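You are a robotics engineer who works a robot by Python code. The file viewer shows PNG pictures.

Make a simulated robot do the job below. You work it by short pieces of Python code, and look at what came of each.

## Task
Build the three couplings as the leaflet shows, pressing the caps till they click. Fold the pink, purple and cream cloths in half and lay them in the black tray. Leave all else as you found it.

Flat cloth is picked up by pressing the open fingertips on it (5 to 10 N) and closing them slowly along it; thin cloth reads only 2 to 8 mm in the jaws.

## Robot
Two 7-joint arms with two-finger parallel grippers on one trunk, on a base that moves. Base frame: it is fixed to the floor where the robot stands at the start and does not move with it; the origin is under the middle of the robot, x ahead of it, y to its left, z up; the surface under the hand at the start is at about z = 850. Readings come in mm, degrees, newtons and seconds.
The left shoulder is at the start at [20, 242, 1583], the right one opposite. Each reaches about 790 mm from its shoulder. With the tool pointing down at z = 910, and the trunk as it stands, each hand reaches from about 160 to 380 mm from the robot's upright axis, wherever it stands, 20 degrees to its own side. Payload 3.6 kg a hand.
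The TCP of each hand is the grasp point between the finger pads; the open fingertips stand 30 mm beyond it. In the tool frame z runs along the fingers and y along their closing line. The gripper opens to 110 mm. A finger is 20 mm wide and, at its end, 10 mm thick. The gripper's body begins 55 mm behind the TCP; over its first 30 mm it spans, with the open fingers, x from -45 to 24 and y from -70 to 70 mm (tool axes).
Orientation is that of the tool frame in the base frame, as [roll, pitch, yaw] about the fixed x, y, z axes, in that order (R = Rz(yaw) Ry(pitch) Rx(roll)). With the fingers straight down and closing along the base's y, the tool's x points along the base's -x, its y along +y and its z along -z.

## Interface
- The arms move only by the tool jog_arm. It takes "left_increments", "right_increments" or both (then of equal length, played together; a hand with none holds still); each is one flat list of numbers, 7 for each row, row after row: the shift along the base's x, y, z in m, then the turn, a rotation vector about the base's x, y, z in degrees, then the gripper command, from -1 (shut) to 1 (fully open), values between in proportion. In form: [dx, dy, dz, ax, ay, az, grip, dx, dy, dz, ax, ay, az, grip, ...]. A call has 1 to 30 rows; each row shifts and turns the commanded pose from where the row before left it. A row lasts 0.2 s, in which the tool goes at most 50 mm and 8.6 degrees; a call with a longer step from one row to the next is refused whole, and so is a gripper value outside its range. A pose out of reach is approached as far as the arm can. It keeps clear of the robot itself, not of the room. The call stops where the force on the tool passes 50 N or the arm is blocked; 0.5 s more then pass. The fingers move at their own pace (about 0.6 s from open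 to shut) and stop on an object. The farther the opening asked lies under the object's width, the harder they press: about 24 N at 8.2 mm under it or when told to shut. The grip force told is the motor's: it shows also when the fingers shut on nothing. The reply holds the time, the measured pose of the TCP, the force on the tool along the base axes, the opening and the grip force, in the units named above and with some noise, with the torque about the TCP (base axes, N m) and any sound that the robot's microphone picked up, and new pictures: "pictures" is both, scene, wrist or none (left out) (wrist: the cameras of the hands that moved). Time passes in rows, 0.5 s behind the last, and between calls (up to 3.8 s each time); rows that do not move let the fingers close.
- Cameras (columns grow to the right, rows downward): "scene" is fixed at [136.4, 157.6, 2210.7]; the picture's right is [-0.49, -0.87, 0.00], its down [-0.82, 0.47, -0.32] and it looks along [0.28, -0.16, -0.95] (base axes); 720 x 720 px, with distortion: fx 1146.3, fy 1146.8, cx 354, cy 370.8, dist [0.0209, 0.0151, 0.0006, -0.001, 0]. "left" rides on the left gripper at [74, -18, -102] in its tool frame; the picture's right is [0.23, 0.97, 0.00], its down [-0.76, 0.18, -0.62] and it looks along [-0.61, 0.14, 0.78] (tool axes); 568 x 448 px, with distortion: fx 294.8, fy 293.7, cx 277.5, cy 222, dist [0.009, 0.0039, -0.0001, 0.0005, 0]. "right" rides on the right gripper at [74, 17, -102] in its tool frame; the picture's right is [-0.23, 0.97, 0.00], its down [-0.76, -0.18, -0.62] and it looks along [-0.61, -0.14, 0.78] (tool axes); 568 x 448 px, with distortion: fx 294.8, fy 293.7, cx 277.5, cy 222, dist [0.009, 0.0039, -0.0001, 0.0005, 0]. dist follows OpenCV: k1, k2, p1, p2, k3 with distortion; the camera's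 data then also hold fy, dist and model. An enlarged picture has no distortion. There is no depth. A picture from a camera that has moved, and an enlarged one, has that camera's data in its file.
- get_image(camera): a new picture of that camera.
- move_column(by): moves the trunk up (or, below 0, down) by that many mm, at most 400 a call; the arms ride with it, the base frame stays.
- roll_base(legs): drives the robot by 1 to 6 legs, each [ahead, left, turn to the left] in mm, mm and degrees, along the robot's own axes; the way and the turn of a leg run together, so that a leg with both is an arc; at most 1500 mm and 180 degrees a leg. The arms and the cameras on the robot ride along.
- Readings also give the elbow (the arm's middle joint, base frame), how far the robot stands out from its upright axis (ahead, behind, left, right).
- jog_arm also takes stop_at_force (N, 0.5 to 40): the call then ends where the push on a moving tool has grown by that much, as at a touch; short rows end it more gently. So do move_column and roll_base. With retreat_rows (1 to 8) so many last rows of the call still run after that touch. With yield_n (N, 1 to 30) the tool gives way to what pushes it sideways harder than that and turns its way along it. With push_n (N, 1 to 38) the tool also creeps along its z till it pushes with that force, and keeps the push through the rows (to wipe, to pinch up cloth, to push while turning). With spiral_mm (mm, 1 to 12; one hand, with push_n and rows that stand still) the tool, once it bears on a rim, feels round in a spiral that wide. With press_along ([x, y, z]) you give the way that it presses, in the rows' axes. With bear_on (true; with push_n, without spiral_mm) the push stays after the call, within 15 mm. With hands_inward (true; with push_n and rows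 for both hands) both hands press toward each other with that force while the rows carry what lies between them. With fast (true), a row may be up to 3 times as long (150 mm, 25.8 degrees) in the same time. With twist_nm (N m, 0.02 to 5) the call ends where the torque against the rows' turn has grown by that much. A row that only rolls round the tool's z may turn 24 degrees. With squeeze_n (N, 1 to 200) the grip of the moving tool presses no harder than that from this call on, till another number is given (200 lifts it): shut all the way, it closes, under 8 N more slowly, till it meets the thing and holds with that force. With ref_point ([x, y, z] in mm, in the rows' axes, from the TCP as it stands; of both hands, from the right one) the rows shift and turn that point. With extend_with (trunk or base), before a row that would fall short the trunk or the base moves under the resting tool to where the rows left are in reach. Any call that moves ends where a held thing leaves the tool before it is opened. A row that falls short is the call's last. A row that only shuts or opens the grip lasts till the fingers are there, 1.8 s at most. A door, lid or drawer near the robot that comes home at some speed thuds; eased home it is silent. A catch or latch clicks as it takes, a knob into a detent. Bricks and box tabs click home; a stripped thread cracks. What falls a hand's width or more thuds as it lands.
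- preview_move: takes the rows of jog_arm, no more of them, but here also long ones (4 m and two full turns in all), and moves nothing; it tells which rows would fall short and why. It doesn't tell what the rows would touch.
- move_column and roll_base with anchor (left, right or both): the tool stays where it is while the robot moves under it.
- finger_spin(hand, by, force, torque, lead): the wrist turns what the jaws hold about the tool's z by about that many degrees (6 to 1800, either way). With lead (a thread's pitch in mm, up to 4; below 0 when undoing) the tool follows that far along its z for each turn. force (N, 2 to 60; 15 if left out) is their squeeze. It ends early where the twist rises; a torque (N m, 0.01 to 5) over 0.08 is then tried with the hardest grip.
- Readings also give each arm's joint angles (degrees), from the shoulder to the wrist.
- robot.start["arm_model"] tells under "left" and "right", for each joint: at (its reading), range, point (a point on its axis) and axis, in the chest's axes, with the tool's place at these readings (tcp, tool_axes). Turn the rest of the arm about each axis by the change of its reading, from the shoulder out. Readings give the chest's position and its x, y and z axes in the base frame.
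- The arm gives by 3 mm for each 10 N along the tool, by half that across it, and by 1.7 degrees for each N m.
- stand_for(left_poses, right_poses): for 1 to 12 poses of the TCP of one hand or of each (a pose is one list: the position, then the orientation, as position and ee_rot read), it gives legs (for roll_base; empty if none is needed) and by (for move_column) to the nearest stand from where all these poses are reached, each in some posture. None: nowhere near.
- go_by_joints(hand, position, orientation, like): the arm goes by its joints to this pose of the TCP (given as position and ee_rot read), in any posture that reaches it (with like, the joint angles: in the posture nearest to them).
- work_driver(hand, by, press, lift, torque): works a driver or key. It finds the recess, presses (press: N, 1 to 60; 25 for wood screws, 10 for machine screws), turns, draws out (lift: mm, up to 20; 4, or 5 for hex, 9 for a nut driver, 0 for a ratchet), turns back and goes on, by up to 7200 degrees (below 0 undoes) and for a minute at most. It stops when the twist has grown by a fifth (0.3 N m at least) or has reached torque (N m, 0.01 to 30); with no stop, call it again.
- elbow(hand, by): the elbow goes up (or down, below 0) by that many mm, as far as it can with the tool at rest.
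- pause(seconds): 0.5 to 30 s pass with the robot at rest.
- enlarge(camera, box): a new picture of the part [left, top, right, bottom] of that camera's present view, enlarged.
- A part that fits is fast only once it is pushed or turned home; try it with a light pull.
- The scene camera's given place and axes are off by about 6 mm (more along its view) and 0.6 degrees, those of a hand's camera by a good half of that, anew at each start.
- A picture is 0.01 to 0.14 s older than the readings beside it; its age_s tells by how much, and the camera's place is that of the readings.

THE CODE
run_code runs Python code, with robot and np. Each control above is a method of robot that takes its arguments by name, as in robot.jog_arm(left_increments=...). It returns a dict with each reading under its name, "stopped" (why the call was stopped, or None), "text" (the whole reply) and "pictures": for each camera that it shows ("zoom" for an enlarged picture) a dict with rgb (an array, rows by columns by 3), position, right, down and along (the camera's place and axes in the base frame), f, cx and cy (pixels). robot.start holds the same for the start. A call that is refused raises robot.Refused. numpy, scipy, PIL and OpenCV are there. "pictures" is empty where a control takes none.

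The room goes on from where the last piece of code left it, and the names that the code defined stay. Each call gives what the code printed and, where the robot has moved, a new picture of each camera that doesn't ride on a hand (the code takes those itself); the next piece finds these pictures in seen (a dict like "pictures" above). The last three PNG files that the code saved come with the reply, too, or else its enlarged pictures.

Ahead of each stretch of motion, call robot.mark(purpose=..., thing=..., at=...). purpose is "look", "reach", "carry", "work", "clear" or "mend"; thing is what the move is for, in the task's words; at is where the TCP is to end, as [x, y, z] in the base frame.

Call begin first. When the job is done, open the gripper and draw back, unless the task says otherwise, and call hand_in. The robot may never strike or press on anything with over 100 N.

Request:
begin()

```text
The code runs in /workdir/runs/start0.
time: 0.0
left_position: [327.0, 116.1, 1032.0]
left_ee_rot: [179.5, -0.1, -180.0]
left_contact_force: [0.0, 0.0, 0.0]
left_ft_torque: [0.0, 0.0, 0.0]
left_opening: 110.2
left_grasp_force: 0.2
left_joint angles: [3.5, -1.7, -19.8, 80.6, 31.6, -102.4, 51.8]
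left_elbow: [67.0, 222.1, 1272.8]
right_position: [379.1, -160.8, 1093.5]
right_ee_rot: [-179.9, 0.0, 179.6]
right_contact_force: [0.0, 0.0, 0.0]
right_ft_torque: [0.0, 0.0, 0.0]
right_opening: 110.2
right_grasp_force: 0.0
right_joint angles: [56.3, 28.9, -98.9, 84.7, -141.4, 76.4, -135.9]
right_elbow: [257.0, -366.8, 1418.9]
trunk travel left (down, up): [-696.0, 68.0]
robot x, y, heading: [2.3, 1.1, -0.0]
stands out: [440.0, 270.0, 280.0, 450.0]
chest position: [-7.5, -14.7, 1584.9]
chest axes: [[1.0, 0.0, 0.0037], [0.0, 1.0, 0.0092], [-0.0037, -0.0092, 1.0]]
at 0 s; pictures: scene
```

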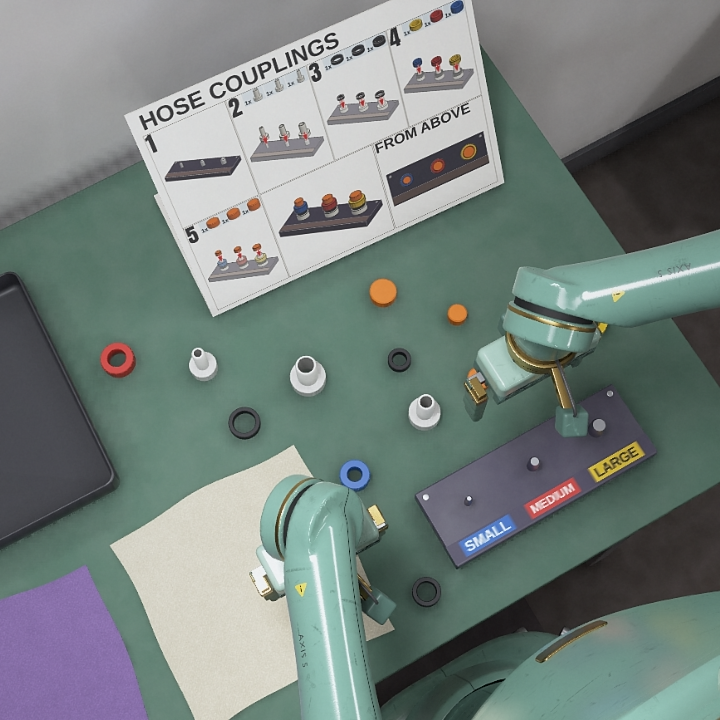

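```python
from PIL import Image
import cv2, json
print(robot.start.keys())
print(robot.start['arm_model'])
def save(p,name):
    Image.fromarray(np.asarray(p['rgb']).astype(np.uint8)).save(name)
r=robot.enlarge(camera='scene',box=[120,0,510,320]); save(r['pictures']['zoom'],'a.png')
r=robot.get_image(camera='left'); L0=r['pictures']['left']; save(L0,'b.png')
r=robot.get_image(camera='right'); R0=r['pictures']['right']; save(R0,'c.png')
print({k:v for k,v in L0.items() if k!='rgb'})
print({k:v for k,v in R0.items() if k!='rgb'})
S0=robot.start['pictures']['scene']
print({k:v for k,v in S0.items() if k!='rgb'})
```

```text
dict_keys(['stopped', 'text', 'time', 'left_position', 'left_ee_rot', 'left_contact_force', 'left_ft_torque', 'left_opening', 'left_grasp_force', 'left_joint angles', 'left_elbow', 'right_position', 'right_ee_rot', 'right_contact_force', 'right_ft_torque', 'right_opening', 'right_grasp_force', 'right_joint angles', 'right_elbow', 'trunk travel left (down, up)', 'robot x, y, heading', 'stands out', 'chest position', 'chest axes', 'pictures', 'arm_model'])
{'left': {'at': [3.55, -1.74, -19.84, 80.63, 31.55, -102.4, 51.82], 'range': [[-66.0, 170.0], [-23.0, 147.0], [-147.0, 147.0], [2.0, 144.0], [-164.0, 164.0], [-164.0, 164.0], [-172.0, 172.0]], 'point': [[27.9, 188.2, -4.5], [27.9, 256.3, -5.2], [33.2, 252.6, -98.5], [73.0, 234.1, -314.5], [156.4, 203.2, -352.4], [339.5, 136.5, -371.2], [338.9, 136.0, -426.2]], 'axis': [[0.0, -1.0, 0.0092], [0.9984, 0.0006, 0.0569], [-0.0569, 0.0395, 0.9976], [-0.3404, -0.9401, 0.0178], [-0.9353, 0.3405, 0.0964], [-0.6752, -0.5307, 0.5123], [0.0109, 0.0089, 0.9999]], 'slides': [False, False, False, False, False, False, False], 'tcp': [337.5, 134.8, -561.2], 'tool_axes': [[-0.9999, 0.0001, 0.0109], [0.0, 1.0, -0.0089], [-0.0109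, -0.0089, -0.9999]]}, 'right': {'at': [56.31, 28.9, -98.91, 84.7, -141.43, 76.43, -135.86], 'range': [[-66.0, 170.0], [-23.0, 147.0], [-147.0, 147.0], [2.0, 144.0], [-164.0, 164.0], [-164.0, 164.0], [-172.0, 172.0]], 'point': [[27.9, -159.1, -1.3], [27.9, -227.1, -0.7], [95.8, -272.8, -46.1], [263.4, -354.2, -163.7], [318.2, -295.8, -217.8], [391.7, -136.7, -305.2], [391.3, -137.9, -360.2]], 'axis': [[0.0, -1.0, 0.0092], [-0.5589, -0.0077, -0.8292], [0.726, -0.4878, -0.4848], [0.6142, 0.1427, 0.7761], [0.3752, 0.8124, -0.4463], [-0.603, 0.6149, -0.5083], [-0.0082, -0.021, -0.9997]], 'slides': [False, False, False, False, False, False, False], 'tcp': [390.1, -140.7, -495.2], 'tool_axes': [[-0.9999, 0.0068, 0.0081], [0.0066, 0.9998, -0.0211], [-0.0082, -0.021, -0.9997]]}}
{'position': array([ 252.6,   97.2, 1134. ]), 'right': array([-0.2274,  0.9737,  0.0108]), 'down': array([0.7641, 0.1715, 0.6219]), 'along': array([ 0.6037,  0.1497, -0.7831]), 'f': 294.8, 'cx': 277.5, 'cy': 222.0, 'fy': 293.7, 'dist': array([ 0.009 ,  0.0039, -0.0001,  0.0005,  0.    ]), 'model': 'radial', 'age_s': 0.101}
{'position': array([ 306.1, -143. , 1194.8]), 'right': array([ 0.2336,  0.9724, -0.0024]), 'down': array([ 0.7613, -0.1813,  0.6227]), 'along': array([ 0.6049, -0.1472, -0.7825]), 'f': 294.8, 'cx': 277.5, 'cy': 222.0, 'fy': 293.7, 'dist': array([ 0.009 ,  0.0039, -0.0001,  0.0005,  0.    ]), 'model': 'radial', 'age_s': 0.088}
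{'position': array([ 136.4,  157.6, 2210.7]), 'right': array([-0.4928, -0.8702,  0.    ]), 'down': array([-0.8246,  0.4669, -0.3195]), 'along': array([ 0.278 , -0.1574, -0.9476]), 'f': 1146.3, 'cx': 354.0, 'cy': 370.8, 'fy': 1146.8, 'dist': array([ 0.0209,  0.0151,  0.0006, -0.001 ,  0.    ]), 'model': 'radial', 'age_s': 0.092}
at 0 s; pictures: a.png, b.png, c.png
```

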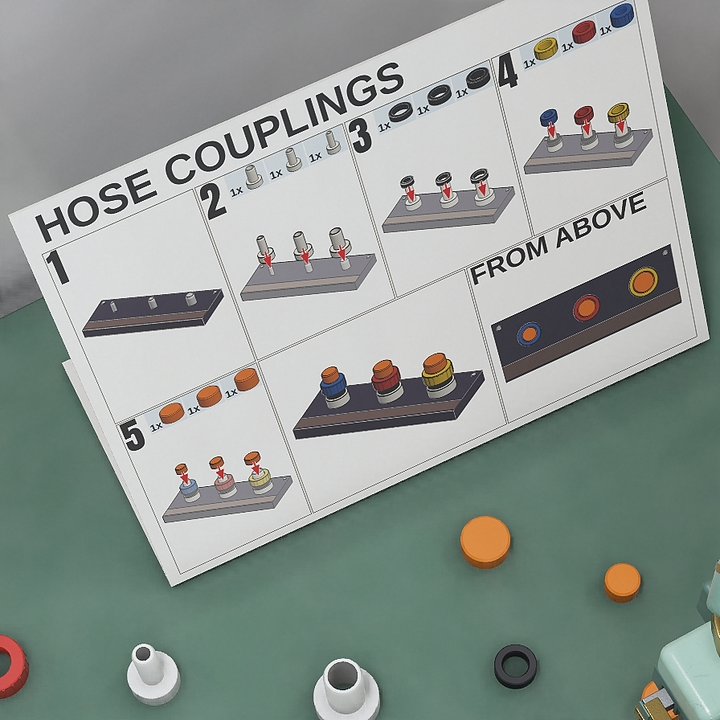

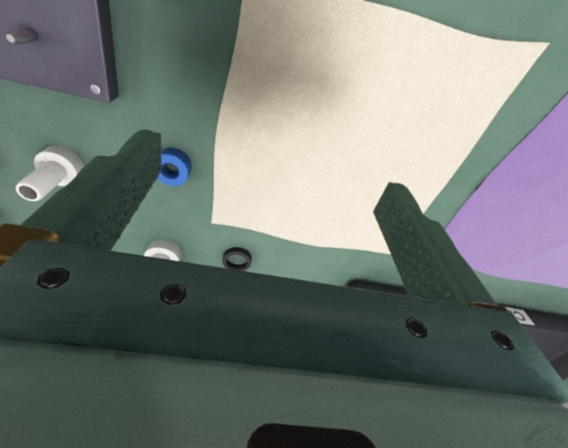

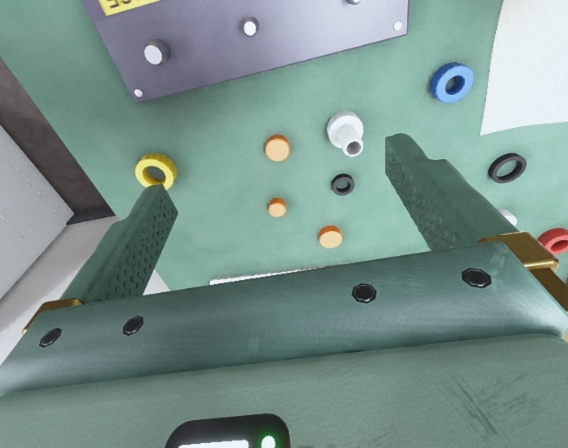

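```python
def zoom(cam,box,name):
    r=robot.enlarge(camera=cam,box=box); p=r['pictures']['zoom']; save(p,name); return p
z1=zoom('scene',[220,50,340,170],'a.png')
z2=zoom('scene',[300,20,420,140],'b.png')
z3=zoom('scene',[375,0,495,120],'c.png')
```

```text
at 0 s; pictures: a.png, b.png, c.png
```

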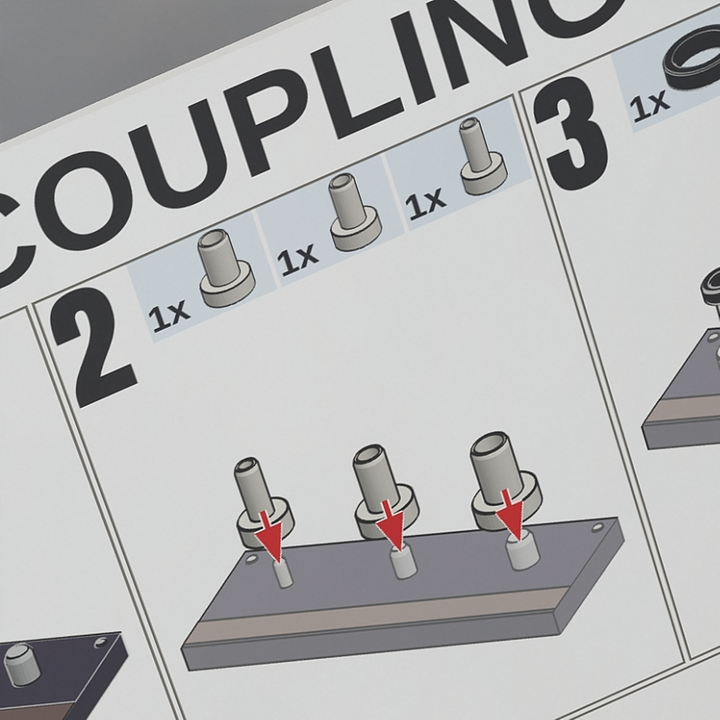

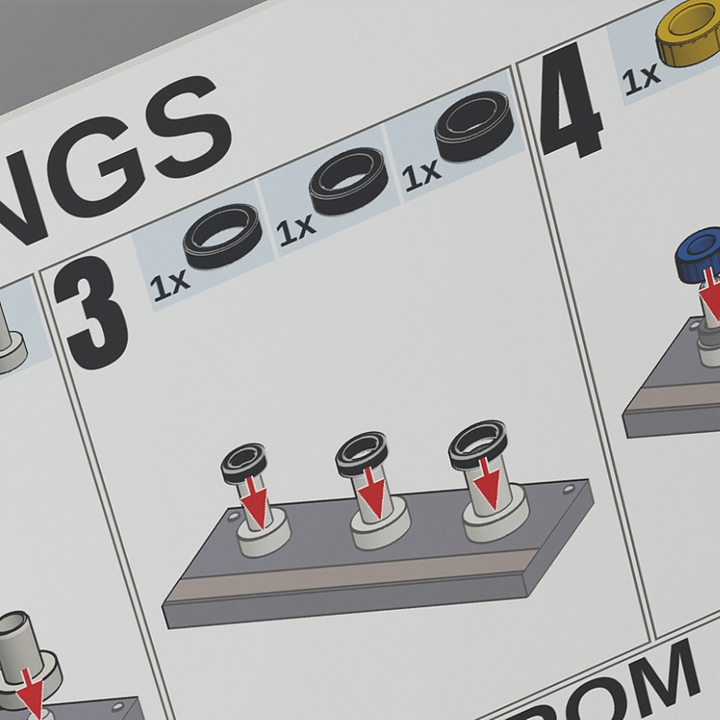

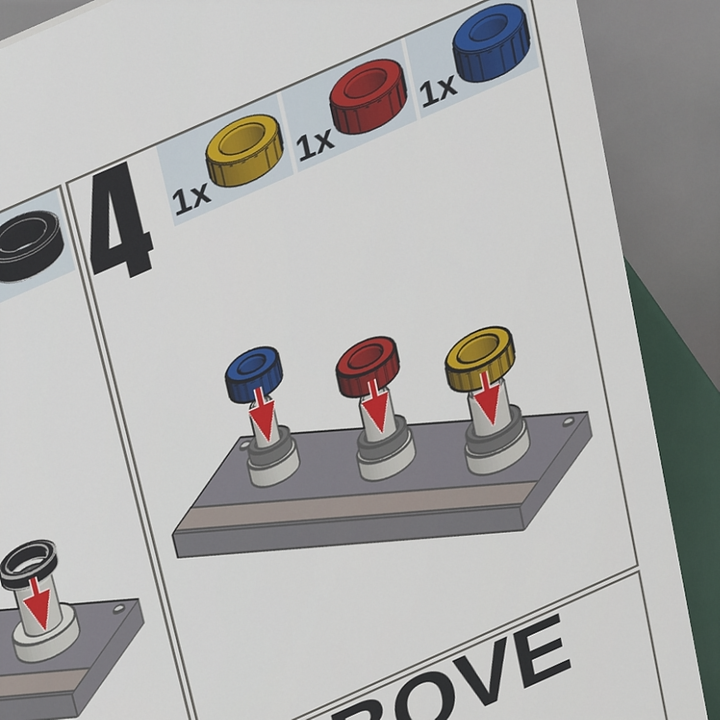

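```python
z1=zoom('scene',[175,180,295,300],'a.png')
z2=zoom('scene',[270,150,390,270],'b.png')
z3=zoom('scene',[375,100,495,220],'c.png')
```

```text
at 0 s; pictures: a.png, b.png, c.png
```

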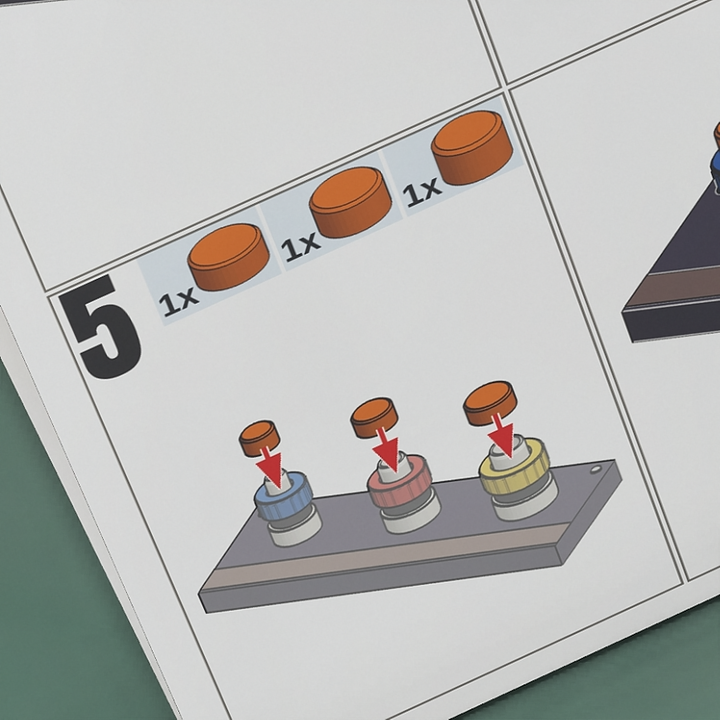

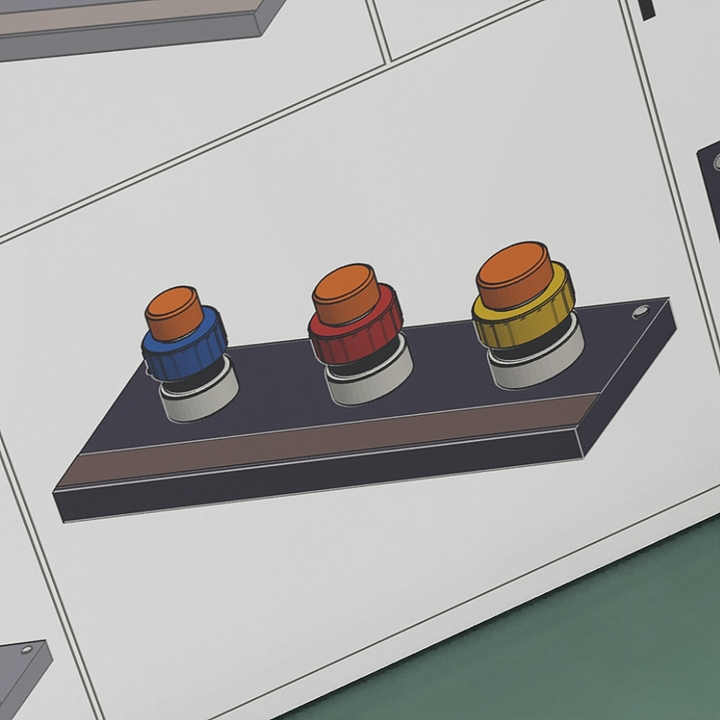

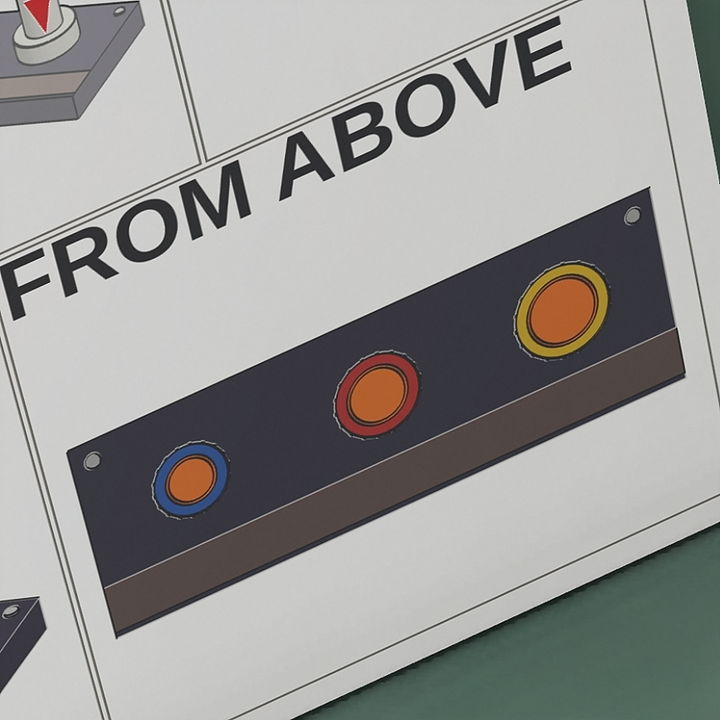

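```python
Z={}
Z['a']=zoom('scene',[90,320,270,500],'a.png')
Z['b']=zoom('scene',[280,270,500,490],'b.png')
Z['c']=zoom('scene',[400,370,670,640],'c.png')
print({k:v for k,v in Z['a'].items() if k!='rgb'})
```

```text
{'position': array([ 136.4,  157.6, 2210.7]), 'right': array([-0.4928, -0.8702,  0.    ]), 'down': array([-0.8246,  0.4669, -0.3195]), 'along': array([ 0.278 , -0.1574, -0.9476]), 'f': 4591.0, 'cx': 1055.6, 'cy': 203.1, 'age_s': 0.092}
at 0 s; pictures: a.png, b.png, c.png
```

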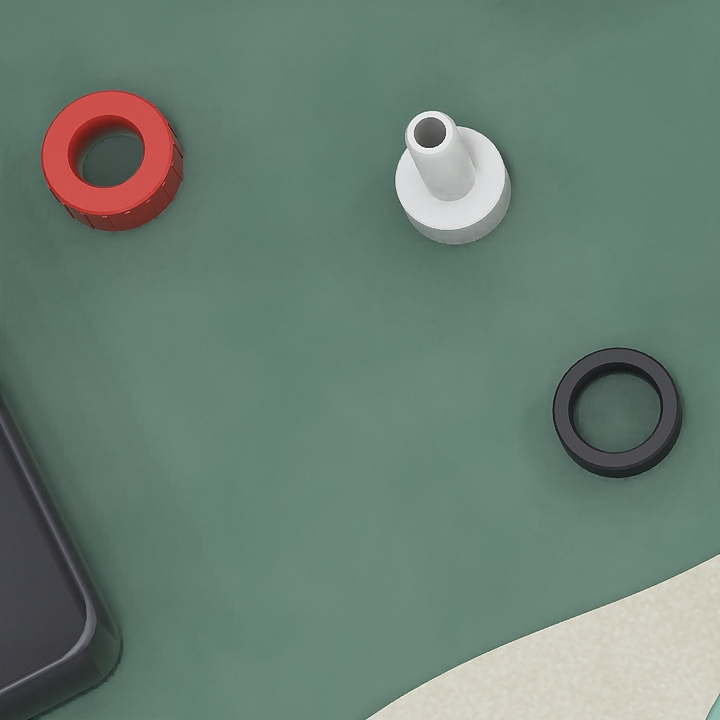

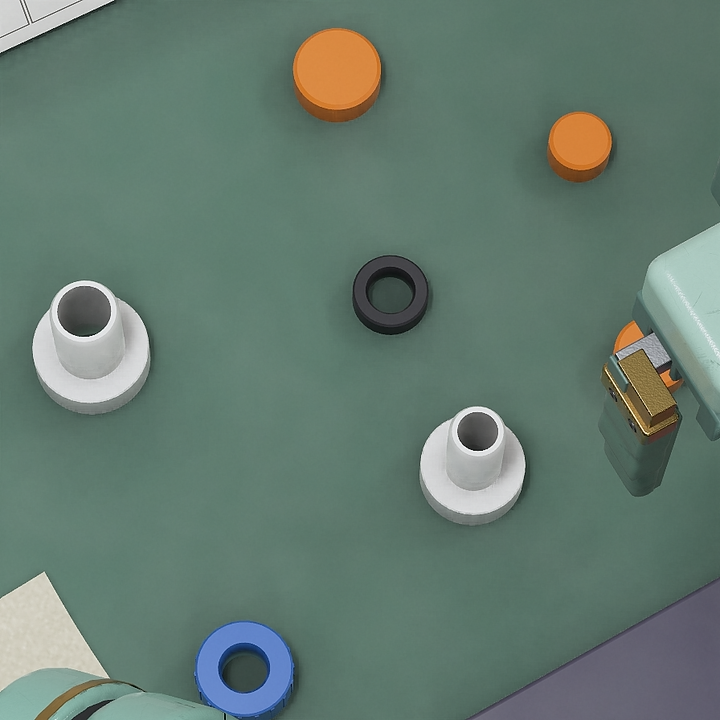

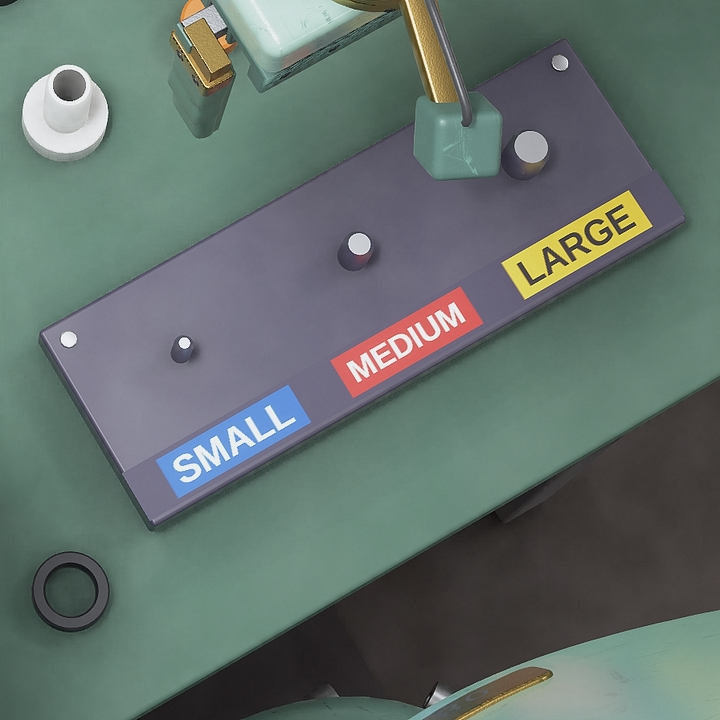

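```python
from scipy.spatial.transform import Rotation as Rot
def ray(p,u,v):
    f=p['f']; fy=p.get('fy',f)
    if 'dist' in p and p['dist'] is not None:
        K=np.array([[f,0,p['cx']],[0,fy,p['cy']],[0,0,1.]])
        x,y=cv2.undistortPoints(np.array([[[u,v]]],float),K,np.array(p['dist'],float))[0,0]
    else:
        x=(u-p['cx'])/f; y=(v-p['cy'])/fy
    d=np.array(p['right'])*x+np.array(p['down'])*y+np.array(p['along'])
    return np.array(p['position'],float),d/np.linalg.norm(d)
def onz(p,u,v,z):
    o,d=ray(p,u,v); return o+d*(z-o[2])/d[2]
def proj(p,P):
    P=np.atleast_2d(np.array(P,float))-np.array(p['position'])
    M=np.array([p['right'],p['down'],p['along']],float).T
    c=np.linalg.solve(M,P.T).T
    x=c[:,0]/c[:,2]; y=c[:,1]/c[:,2]
    if 'dist' in p and p['dist'] is not None:
        k1,k2,p1,p2,k3=p['dist']; r2=x*x+y*y; s=1+k1*r2+k2*r2*r2+k3*r2**3
        x,y=x*s+2*p1*x*y+p2*(r2+2*x*x), y*s+p1*(r2+2*y*y)+2*p2*x*y
    return np.stack([x*p['f']+p['cx'],y*p.get('fy',p['f'])+p['cy']],1)
def tri(obs):
    A=np.zeros((3,3));b=np.zeros(3);rs=[]
    for p,u,v in obs:
        o,d=ray(p,u,v); M=np.eye(3)-np.outer(d,d); A+=M;b+=M@o; rs.append((o,M))
    X=np.linalg.solve(A,b); return X,[round(float(np.linalg.norm(M@(X-o))),1) for o,M in rs]
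np.set_printoptions(precision=1,suppress=True,linewidth=160)
for n,(u,v) in dict(red=(117,358),stemS=(203,366),stemL=(308,377),stemM=(424,413),sealL=(244,422),sealS=(399,359),sealM=(426,591),blue=(354,473),capL=(383,291),capS=(457,313),pinS=(468,501),pinM=(533,466),pinL=(597,429),
   cream1=(294,446),cream2=(110,546),cream3=(395,629),purple1=(86,567),tray1=(118,485),tray2=(12,272),edge1=(720,470),edge2=(380,680),edge3=(640,270)).items():
    print(n,onz(S0,u,v,858))
print(tri([(S0,457,313),(R0,277,208)]))
print(tri([(S0,383,291),(R0,330,238)]))
print(tri([(S0,426,497),(R0,398,25),(L0,95,89)]))
print(tri([(S0,294,446),(R0,481,135),(L0,212,223)]))
print(tri([(S0,610,393),(R0,138,93)]))
print(tri([(S0,599,425),(R0,153,53)]))
print('yellow',onz(R0,155,172,865),'capM',onz(R0,277,149,865))
print(onz(L0,549,43,850),onz(L0,212,223,850))
Z['r1']=zoom('right',[110,0,310,200],'a.png')
Z['r2']=zoom('right',[240,90,400,260],'b.png')
Z['l1']=zoom('left',[0,0,280,280],'c.png')
```

```text
red [693.7 182.  858. ]
stemS [631.5  93.5 858. ]
stemL [554.3 -13.3 858. ]
stemM [ 443.2 -115.   858. ]
sealL [542.1  82.9 858. ]
sealS [ 519.1 -123.7  858. ]
sealM [255.6  -6.6 858. ]
blue [419.9  -2.9 858. ]
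capL [ 608.4 -152.2  858. ]
capS [ 536.2 -218.7  858. ]
pinS [ 322.6 -104.9  858. ]
pinM [ 320.6 -195.8  858. ]
pinL [ 321.4 -288.9  858. ]
cream1 [485.2  44.1 858. ]
cream2 [485.3 291.4 858. ]
cream3 [235.9  46.7 858. ]
purple1 [476.8 326.5 858. ]
tray1 [547.1 251.3 858. ]
tray2 [864.8 247.7 858. ]
edge1 [ 205.4 -389.7  858. ]
edge2 [195.2  90.2 858. ]
edge3 [ 471.2 -453.5  858. ]
(array([ 525.3, -203.4,  886.4]), [7.4, 7.4])
(array([ 597.2, -141.2,  882.2]), [5.7, 5.7])
(array([355.2, -47.7, 862.3]), [15.7, 7.6, 9.9])
(array([489.8,  58.1, 854.9]), [14.7, 5.7, 15.6])
(array([ 374.6, -373.8,  732.1]), [2.5, 2.5])
(array([ 338.2, -330.8,  733.7]), [5.4, 5.4])
yellow [ 446.8 -336.2  865. ] capM [ 452.3 -179.5  865. ]
[237.8 327.2 850. ] [490.7  73.3 850. ]
at 0 s; pictures: a.png, b.png, c.png
```

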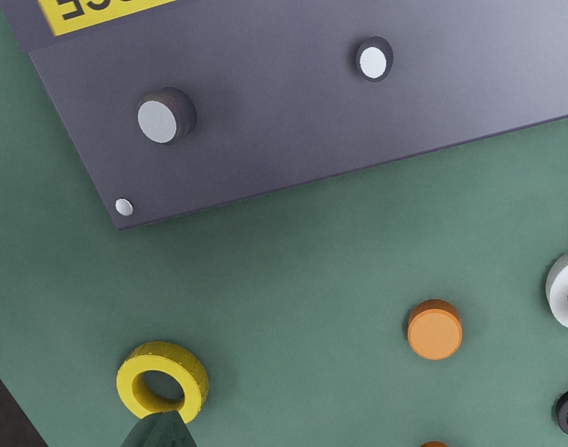

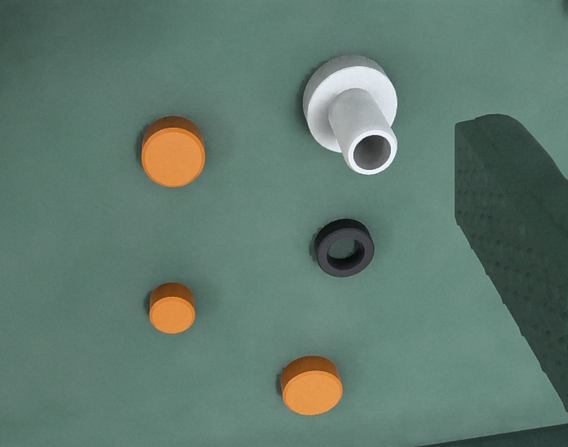

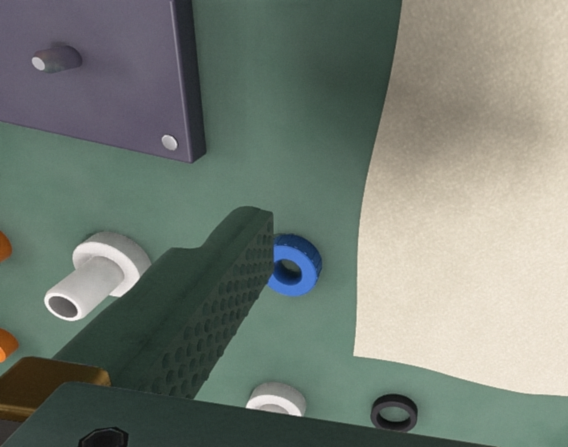

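```python
cent=dict(red=(117,358),stemS=(203,364),stemL=(308,375),stemM=(424,411),sealL=(244,422),sealS=(399,359),sealM=(426,591),blue=(354,473),capL=(383,291),capS=(457,313),pinS=(468,501),pinM=(533,466),pinL=(597,429),scr1=(426,497),scr2=(610,393))
SZ={}
tiles=[]
for n,(u,v) in cent.items():
    p=robot.enlarge(camera='scene',box=[u-30,v-30,u+30,v+30])['pictures']['zoom']; SZ[n]=p
    tiles.append(cv2.resize(p['rgb'],(360,360),interpolation=cv2.INTER_AREA))
def sheet(tiles,nc,name):
    h,w=tiles[0].shape[:2]
    nr=(len(tiles)+nc-1)//nc
    im=np.zeros((nr*h,nc*w,3),np.uint8)
    for i,t in enumerate(tiles): im[i//nc*h:i//nc*h+h,i%nc*w:i%nc*w+w]=t
    Image.fromarray(im).save(name)
sheet(tiles[:6],3,'a.png');sheet(tiles[6:12],3,'b.png');sheet(tiles[12:],3,'c.png')
print(SZ['red']['f'],SZ['red']['rgb'].shape)
D=[180,0,180]
def P(x,y,z,yaw=180): return [x,y,z,180,0,yaw]
print(robot.stand_for(right_poses=[P(325,-90,900),P(325,-280,900),P(445,-336,880),P(610,-140,880),P(555,0,880),P(260,5,880),P(545,95,880),P(635,105,880)]))
print(robot.stand_for(right_poses=[P(325,-90,900),P(325,-280,900),P(445,-336,880),P(610,-140,880),P(555,0,880),P(260,5,880),P(545,95,880),P(635,105,880),P(700,195,880)]))
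print(robot.stand_for(left_poses=[P(325,-90,900),P(325,-185,900),P(325,-280,900),P(545,95,880),P(635,105,880),P(700,195,880)]))
```

```text
13766.6 (720, 720, 3)
{'stopped': None, 'text': 'legs: [[75.0, 75.0, 0.0], [0.0, 0.0, 60.0]]\nby: -200.0', 'legs': [[75.0, 75.0, 0.0], [0.0, 0.0, 60.0]], 'by': -200.0, 'pictures': {}}
{'stopped': None, 'text': 'legs: [[75.0, 75.0, 0.0], [0.0, 0.0, 60.0]]\nby: -200.0', 'legs': [[75.0, 75.0, 0.0], [0.0, 0.0, 60.0]], 'by': -200.0, 'pictures': {}}
{'stopped': None, 'text': 'legs: [[0.0, 0.0, -30.0]]\nby: -400.0', 'legs': [[0.0, 0.0, -30.0]], 'by': -400.0, 'pictures': {}}
at 0 s; pictures: scene, a.png, b.png, c.png
```

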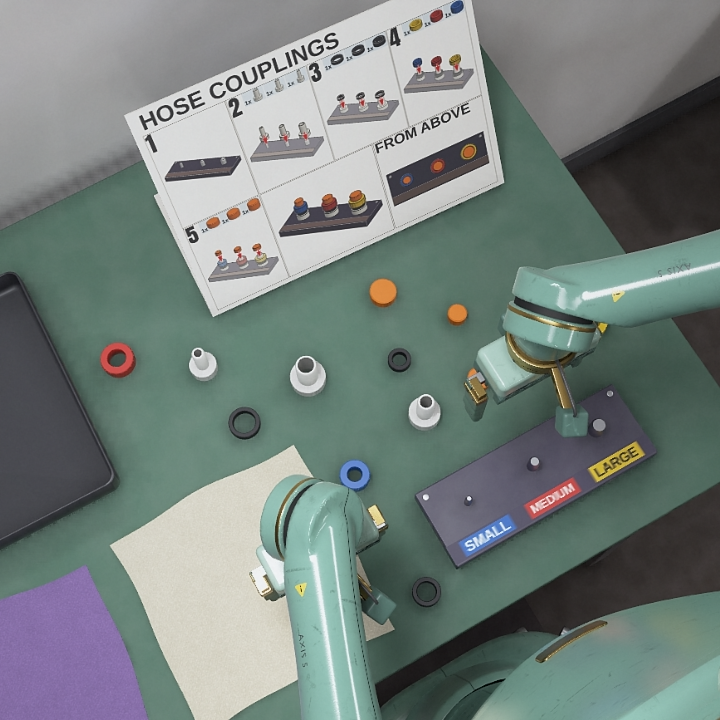

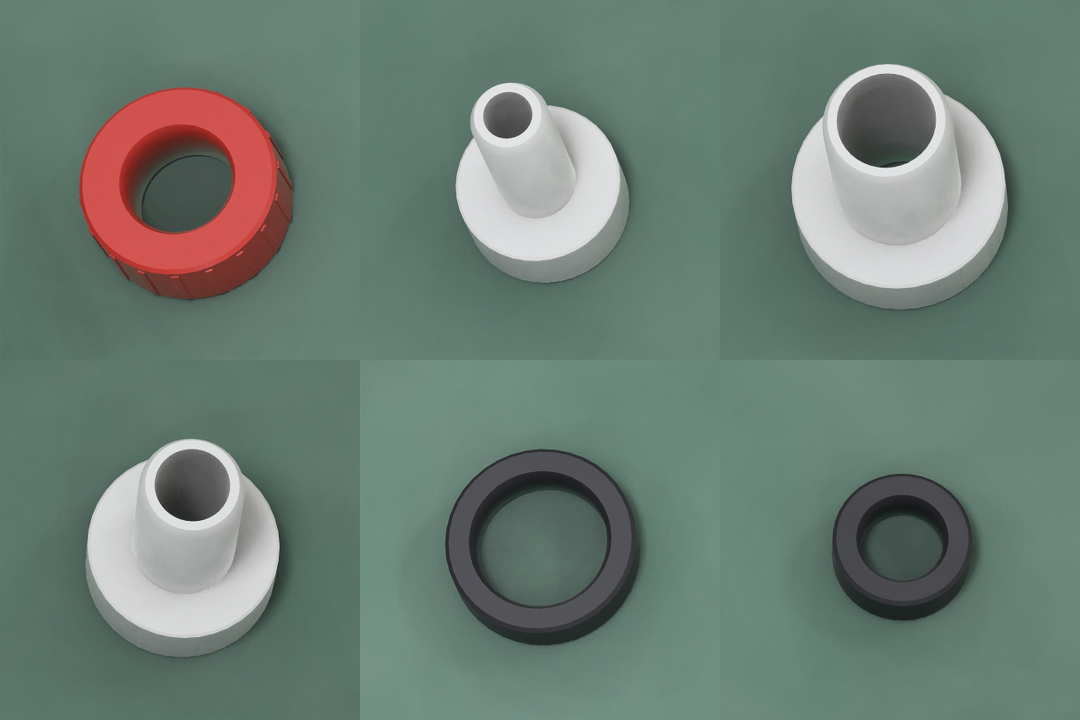

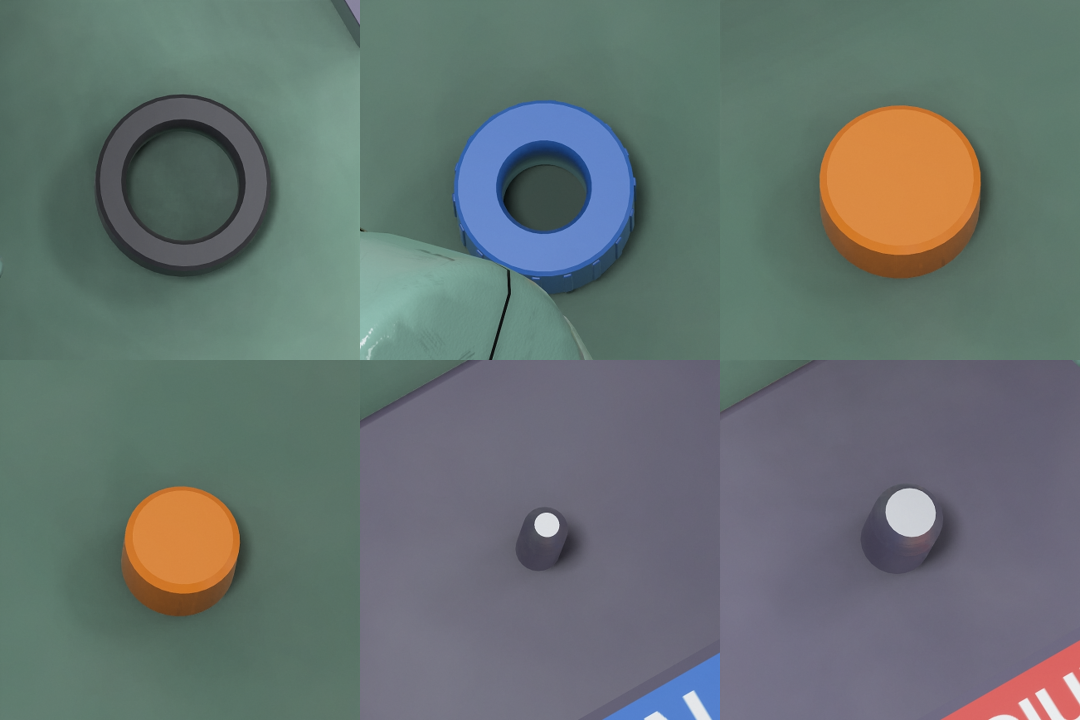

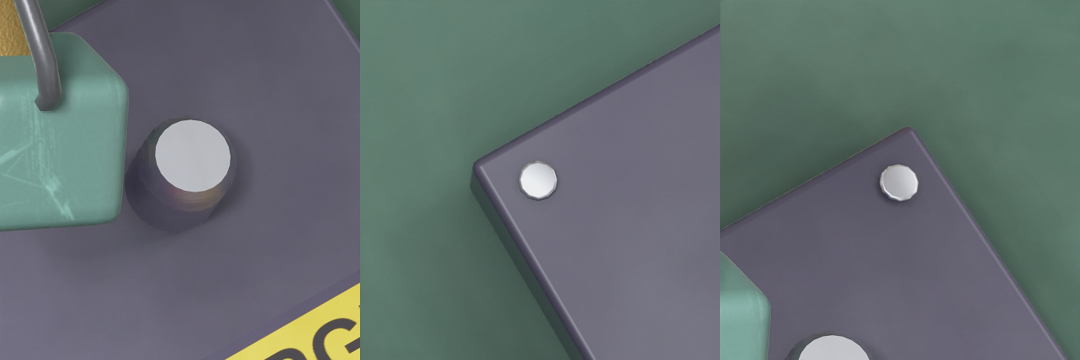

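```python
from scipy.optimize import least_squares
AM=robot.start['arm_model']
def fk(h,q,links=False):
    m=AM[h]; R=np.eye(3); t=np.zeros(3); pts=[]
    for i in range(7):
        a=np.array(m['axis'][i]); a=a/np.linalg.norm(a); p=np.array(m['point'][i])
        pts.append(R@p+t)
        th=np.radians(q[i]-m['at'][i]); K=np.array([[0,-a[2],a[1]],[a[2],0,-a[0]],[-a[1],a[0],0]])
        Ri=np.eye(3)+np.sin(th)*K+(1-np.cos(th))*K@K
        t=R@(p-Ri@p)+t; R=R@Ri
    pos=R@np.array(m['tcp'])+t; Rt=R@np.array(m['tool_axes']).T
    return (pos,Rt,np.array(pts)) if links else (pos,Rt)
def Rtool(yaw): return Rot.from_euler('xyz',[180,0,yaw],degrees=True).as_matrix()
def ik(h,pos,Rt,chest,Rc=np.eye(3),q0=None,margin=4):
    m=AM[h]; lo=np.array(m['range'])[:,0]+margin; hi=np.array(m['range'])[:,1]-margin
    p=Rc.T@(np.array(pos,float)-chest); R=Rc.T@Rt
    q0=np.clip(np.array(m['at'] if q0 is None else q0,float),lo+.1,hi-.1)
    def res(q):
        a,b=fk(h,q); return np.r_[a-p,200*Rot.from_matrix(b@R.T).as_rotvec(),0.003*(q-q0)]
    s=least_squares(res,q0,bounds=(lo,hi),max_nfev=60)
    return s.x,np.linalg.norm(s.fun[:6])
ch0=np.array(robot.start['chest position'])
T=dict(pinS=(325,-90,900),pinM=(325,-182,900),pinL=(325,-275,900),yellow=(447,-336,880),capL=(612,-138,880),stemL=(558,0,890),blue=(424,10,880),sealM=(258,7,880),sealL=(546,96,880),stemS=(635,107,890),red=(698,195,880))
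for dz in (-250,-330,-400,-480):
  print('dz',dz)
  for h in ('left','right'):
    out=[]
    for n,p in T.items():
        ok=[]
        for yaw in (120,150,180,210,240):
            q,e=ik(h,p,Rtool(yaw),ch0+[0,0,dz]); ok.append(int(round(e)))
        out.append(f'{n}:{ok}')
    print(h,' '.join(out))
```

```text
dz -250
left pinS:[0, 0, 0, 0, 0] pinM:[15, 15, 15, 15, 15] pinL:[81, 81, 81, 81, 82] yellow:[159, 159, 159, 159, 159] capL:[116, 116, 116, 116, 116] stemL:[28, 28, 28, 28, 28] blue:[0, 0, 0, 0, 0] sealM:[0, 0, 0, 0, 0] sealL:[1, 1, 1, 1, 1] stemS:[57, 57, 57, 57, 57] red:[96, 96, 96, 96, 96]
right pinS:[0, 0, 0, 0, 0] pinM:[0, 0, 0, 0, 0] pinL:[0, 0, 0, 0, 11] yellow:[0, 0, 0, 22, 56] capL:[41, 41, 45, 71, 98] stemL:[30, 30, 30, 49, 79] blue:[0, 0, 0, 0, 22] sealM:[0, 0, 0, 0, 0] sealL:[60, 60, 60, 66, 91] stemS:[116, 116, 116, 120, 139] red:[198, 198, 198, 199, 208]
dz -330
left pinS:[0, 0, 0, 0, 10] pinM:[7, 7, 7, 7, 20] pinL:[74, 74, 74, 74, 75] yellow:[145, 145, 145, 145, 145] capL:[96, 96, 96, 96, 96] stemL:[8, 8, 8, 8, 8] blue:[0, 0, 0, 0, 0] sealM:[2, 2, 2, 2, 2] sealL:[0, 0, 0, 0, 0] stemS:[36, 36, 36, 36, 36] red:[75, 75, 75, 75, 75]
right pinS:[0, 0, 0, 0, 0] pinM:[0, 0, 0, 0, 0] pinL:[0, 0, 0, 0, 25] yellow:[0, 0, 0, 26, 68] capL:[19, 19, 29, 64, 96] stemL:[9, 9, 10, 40, 76] blue:[0, 0, 0, 0, 20] sealM:[0, 0, 0, 0, 0] sealL:[40, 40, 40, 51, 83] stemS:[95, 96, 96, 103, 129] red:[177, 177, 177, 178, 192]
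dz -400
left pinS:[0, 0, 0, 0, 48] pinM:[4, 4, 4, 4, 22] pinL:[72, 72, 72, 72, 75] yellow:[137, 137, 137, 137, 137] capL:[84, 84, 84, 84, 84] stemL:[0, 0, 0, 0, 0] blue:[0, 0, 0, 0, 17] sealM:[0, 0, 0, 42, 42] sealL:[0, 0, 0, 0, 0] stemS:[25, 25, 25, 25, 25] red:[63, 63, 63, 63, 63]
right pinS:[0, 0, 0, 0, 0] pinM:[0, 0, 0, 0, 2] pinL:[0, 0, 0, 0, 39] yellow:[0, 0, 0, 34, 82] capL:[6, 6, 23, 63, 99] stemL:[0, 0, 1, 38, 79] blue:[0, 0, 0, 0, 25] sealM:[0, 0, 0, 0, 0] sealL:[28, 28, 28, 45, 83] stemS:[84, 84, 84, 96, 127] red:[164, 164, 164, 167, 184]
dz -480
left pinS:[0, 0, 0, 0, 91] pinM:[4, 4, 4, 4, 19] pinL:[72, 72, 72, 72, 76] yellow:[133, 133, 133, 133, 133] capL:[78, 78, 78, 78, 78] stemL:[0, 0, 0, 0, 0] blue:[0, 0, 0, 0, 63] sealM:[0, 0, 0, 0, 87] sealL:[0, 0, 0, 3, 3] stemS:[19, 19, 19, 19, 19] red:[56, 56, 56, 56, 56]
right pinS:[0, 0, 0, 0, 4] pinM:[0, 0, 0, 0, 19] pinL:[0, 0, 0, 2, 56] yellow:[0, 0, 0, 48, 101] capL:[0, 0, 24, 69, 108] stemL:[0, 0, 0, 43, 88] blue:[0, 0, 0, 0, 34] sealM:[0, 0, 0, 0, 0] sealL:[21, 21, 21, 46, 89] stemS:[78, 78, 78, 95, 130] red:[156, 156, 156, 160, 181]
at 0 s; pictures: none, as the robot has not moved
```

```python
Z['body']=zoom('scene',[360,400,720,720],'a.png')
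Z['body2']=zoom('scene',[380,590,600,720],'b.png')
Z['lft']=zoom('left',[340,0,568,330],'c.png')
for uv in [(500,690),(540,640),(600,605),(700,592),(440,670),(500,635),(540,630),(595,560),(500,600)]:
    print(uv,[onz(S0,*uv,z)[:2] for z in (0,300,850,1400,1600,1750)])
```

```text
(500, 690) [array([ 107.3, -137.7]), array([111.2, -97.6]), array([118.5, -24.2]), array([125.7,  49.3]), array([128.4,  76. ]), array([130.3,  96.1])]
(540, 640) [array([ 147.1, -251.1]), array([ 145.6, -195.7]), array([143., -94.]), array([140.3,   7.7]), array([139.4,  44.7]), array([138.6,  72.4])]
(600, 605) [array([ 145.8, -385.4]), array([ 144.6, -311.7]), array([ 142.2, -176.6]), array([139.9, -41.5]), array([139. ,   7.6]), array([138.4,  44.4])]
(700, 592) [array([  72.8, -564.8]), array([  81.5, -466.7]), array([  97.3, -287. ]), array([ 113.1, -107.3]), array([118.8, -42. ]), array([123.2,   7.1])]
(440, 670) [array([192.9, -59.1]), array([185.2, -29.7]), array([171.2,  24.2]), array([157.1,  78.1]), array([152. ,  97.7]), array([148.2, 112.4])]
(500, 635) [array([ 191.9, -190.4]), array([ 184.4, -143.2]), array([170.6, -56.6]), array([156.8,  30. ]), array([151.7,  61.5]), array([148. ,  85.1])]
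(540, 630) [array([ 162.6, -261. ]), array([ 159.1, -204.2]), array([ 152.5, -100.1]), array([146. ,   4.1]), array([143.6,  41.9]), array([141.9,  70.4])]
(595, 560) [array([ 221.9, -424.3]), array([ 210.3, -345.3]), array([ 189. , -200.5]), array([167.7, -55.8]), array([160. ,  -3.1]), array([154.2,  36.3])]
(500, 600) [array([ 247.2, -224.8]), array([ 232.2, -172.9]), array([204.6, -77.8]), array([177. ,  17.4]), array([167.,  52.]), array([159.5,  77.9])]
at 0 s; pictures: a.png, b.png, c.png
```

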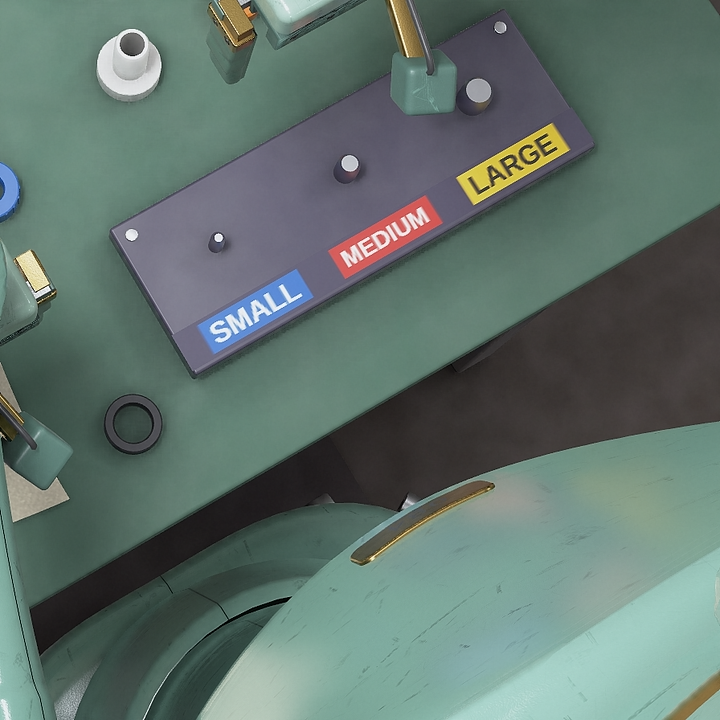

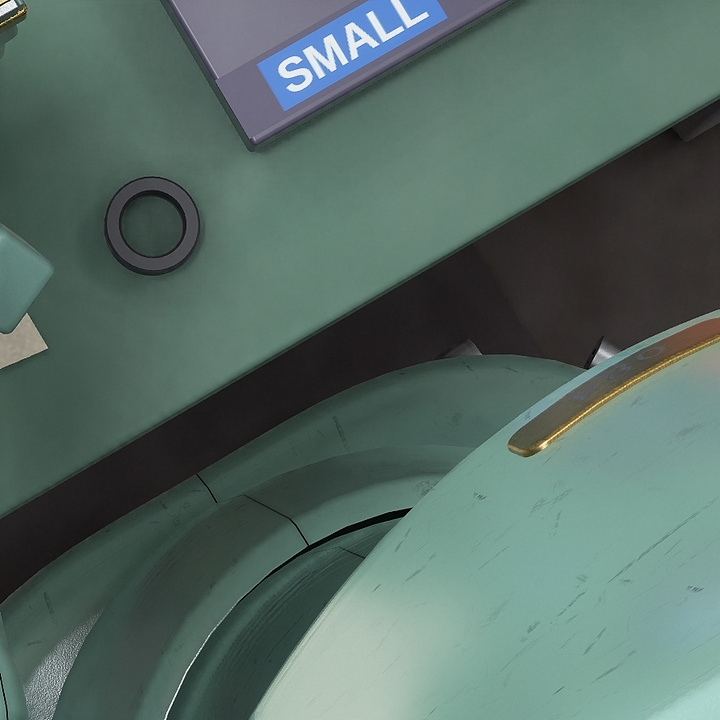

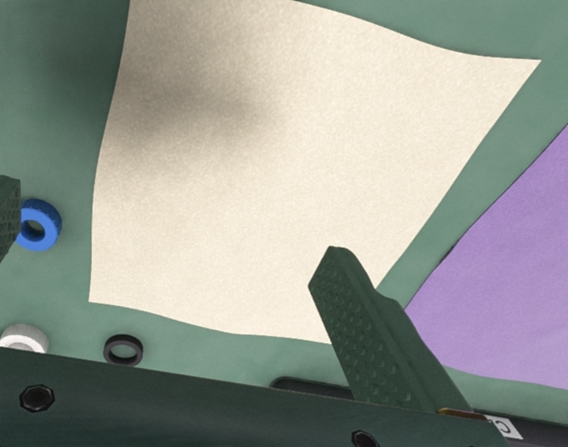

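```python
from scipy.ndimage import map_coordinates, gaussian_filter
def circ(c,r,th): return np.stack([c[0]+r*np.cos(th),c[1]+r*np.sin(th),np.full_like(th,c[2])],1)
def arc_th(p,c,kind,n=72):
    a=np.arctan2(p['position'][1]-c[1],p['position'][0]-c[0])
    if kind=='all': lo,hi=-180,180
    elif kind=='near': lo,hi=-75,75
    elif kind=='far': lo,hi=105,255
    elif isinstance(kind,list): return np.concatenate([a+np.radians(np.linspace(l,h,max(4,int(n*(h-l)/360)),endpoint=False)) for l,h in kind])
    return a+np.radians(np.linspace(lo,hi,max(6,int(n*(hi-lo)/360)),endpoint=False))
def prep(p,s=1.0):
    k='_g%.1f'%s
    if k not in p: p[k]=np.stack([gaussian_filter(np.sqrt(p['rgb'][...,i].astype(float)),s) for i in range(3)],-1)
    return p[k]
def find_edges(p,c,r,th,w,minstr=0.03,s=1.0):
    g=prep(p,s); uv=proj(p,circ(c,r,th)); t=proj(p,circ(c,r,th+1e-3))-uv
    n=np.stack([t[:,1],-t[:,0]],1); n/=np.linalg.norm(n,axis=1)[:,None]
    ss=np.arange(-w-1,w+1.01,0.5); pts=uv[:,None,:]+n[:,None,:]*ss[None,:,None]
    val=np.stack([map_coordinates(g[...,i],[pts[...,1]-0.5,pts[...,0]-0.5],order=1,mode='nearest') for i in range(3)],-1)
    gr=np.linalg.norm(val[:,2:]-val[:,:-2],axis=2); s2=ss[1:-1]
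    sc=gr*np.exp(-0.5*(s2/(w*1.0))**2); k=np.clip(sc.argmax(1),1,len(s2)-2); i=np.arange(len(th))
    a,b,cc=gr[i,k-1],gr[i,k],gr[i,k+1]; off=np.clip(0.5*(a-cc)/np.minimum(a-2*b+cc,-1e-9),-1,1)*0.5
    e=uv+n*(s2[k]+off)[:,None]; H,W=g.shape[:2]
    ok=(b>minstr)&(e[:,0]>2)&(e[:,0]<W-2)&(e[:,1]>2)&(e[:,1]<H-2)
    return th[ok],e[ok],n[ok]
def fitm(pics,model,x0,ws=(14,8,4,3),prior=None,minstr=0.03):
    # model(x,i)-> list of (centre,r,kind)
    if isinstance(pics,dict): pics=[pics]
    x=np.array(x0,float)
    for w in ws:
        E=[]
        for i,p in enumerate(pics):
            for j,(c,r,kind) in enumerate(model(x,i)):
                E.append((i,j)+find_edges(p,c,r,arc_th(p,c,kind),w,minstr))
        def res(x):
            ms=[model(x,i) for i in range(len(pics))]
            o=[((proj(pics[i],circ(ms[i][j][0],ms[i][j][1],th))-e)*n).sum(1) for i,j,th,e,n in E if len(th)]
            if prior is not None: o.append(prior(x))
            return np.concatenate(o)
        s=least_squares(res,x,loss='cauchy',f_scale=max(0.7,w/4)); x=s.x
    return x,float(np.median(np.abs(s.fun))),E
def draw(p,cs,im=None,col=(255,0,255)):
    im=p['rgb'].copy() if im is None else im
    for c,r,kind in cs:
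        for u,v in proj(p,circ(c,r,arc_th(p,c,kind,48))): cv2.circle(im,(int(round((u-.5)*16)),int(round((v-.5)*16))),22,col,-1,cv2.LINE_AA,4)
    return im
ZT=850.
def stem_model(x,i=0):
    X,Y,rf,hf,rt,H,rb,ro=x
    return [((X,Y,ZT+hf),rf,[(-120,120)]),((X,Y,ZT),rf,'near'),((X,Y,ZT+hf),rt,'near'),((X,Y,ZT+H),rb,'all'),((X,Y,ZT+H),ro,'near')]
def ring_model(x,i=0):
    X,Y,ro,h,ri,rt=x
    return [((X,Y,ZT+h-0.5),ro,'far'),((X,Y,ZT),ro,'near'),((X,Y,ZT+h),ri,'far'),((X,Y,ZT+h),rt,'near')]
def cap_model(x,i=0):
    X,Y,ro,h=x
    return [((X,Y,ZT+h),ro,'all'),((X,Y,ZT),ro,'near')]
FS={};tiles=[]
def init_h(p,uv0,uv1,z0):
    P0=onz(p,*uv0,z0); zs=np.linspace(z0,z0+80,321)
    d=[np.linalg.norm(onz(p,*uv1,z)[:2]-P0[:2]) for z in zs]; return P0,zs[np.argmin(d)]-ZT
for n,uf,ut,rf,rt,rb in [('stemS',(178,183),(148,115),17.3,9,5),('stemM',(184,184),(192,125),19.3,11,7.5),('stemL',(179,186),(167,120),21.8,13.5,10)]:
    p=SZ[n]; P0,H=init_h(p,np.array(uf)*2,np.array(ut)*2,ZT+14)
    x,e,E=fitm(p,stem_model,[P0[0],P0[1],rf,14,rt,H,rb,rb+2]); FS[n]=x; print(n,np.round(x,2),e)
    tiles.append(draw(p,stem_model(x))[90:630,90:630])
for n,uf,ro,h,ri in [('red',(178,180),21,18,12),('blue',(184,188),18.2,18,9.6),('sealS',(182,180),14.2,10,9.6),('sealM',(182,182),17,10,12.2),('sealL',(181,180),19.5,10,14.6)]:
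    p=SZ[n]; P0=onz(p,uf[0]*2,uf[1]*2,ZT+h)
    x,e,E=fitm(p,ring_model,[P0[0],P0[1],ro,h,ri,ro-0.8]); FS[n]=x; print(n,np.round(x,2),e)
    tiles.append(draw(p,ring_model(x))[90:630,90:630])
for n,uf,ro,h in [('capL',(180,180),17,14),('capS',(182,180),12,14)]:
    p=SZ[n]; P0=onz(p,uf[0]*2,uf[1]*2,ZT+h)
    x,e,E=fitm(p,cap_model,[P0[0],P0[1],ro,h]); FS[n]=x; print(n,np.round(x,2),e)
    tiles.append(draw(p,cap_model(x))[90:630,90:630])
sheet(tiles[:4],2,'a.png');sheet(tiles[4:],3,'b.png')
```

```text
stemS [631.1  93.3  17.   14.8   7.8  56.8   5.2   6. ] 0.6901063895513686
stemM [ 442.6 -115.1   19.6   14.3   10.4   55.9    7.4    9.7] 1.0242798635357342
stemL [553.6 -12.8  22.   14.5  12.8  56.   10.5  11.1] 0.6234609633657979
red [690.  182.1  20.4  17.7  12.1  20.6] 0.424138961276467
blue [415.1  -1.1  17.2  23.1   9.5  17.2] 0.2862437054078911
sealS [ 518.4 -123.9   14.5   10.4    9.6   13.8] 0.29472603105515094
sealM [254.8  -6.9  17.    9.7  12.1  16.2] 0.2486817847361727
sealL [541.3  82.9  19.4  10.8  14.5  18.7] 0.34426447147347855
capL [ 606.5 -151.1   17.1   13.3] 0.3940423013811386
capS [ 534.4 -217.7   12.1   13.1] 0.24850567262010775
at 0 s; pictures: a.png, b.png
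```

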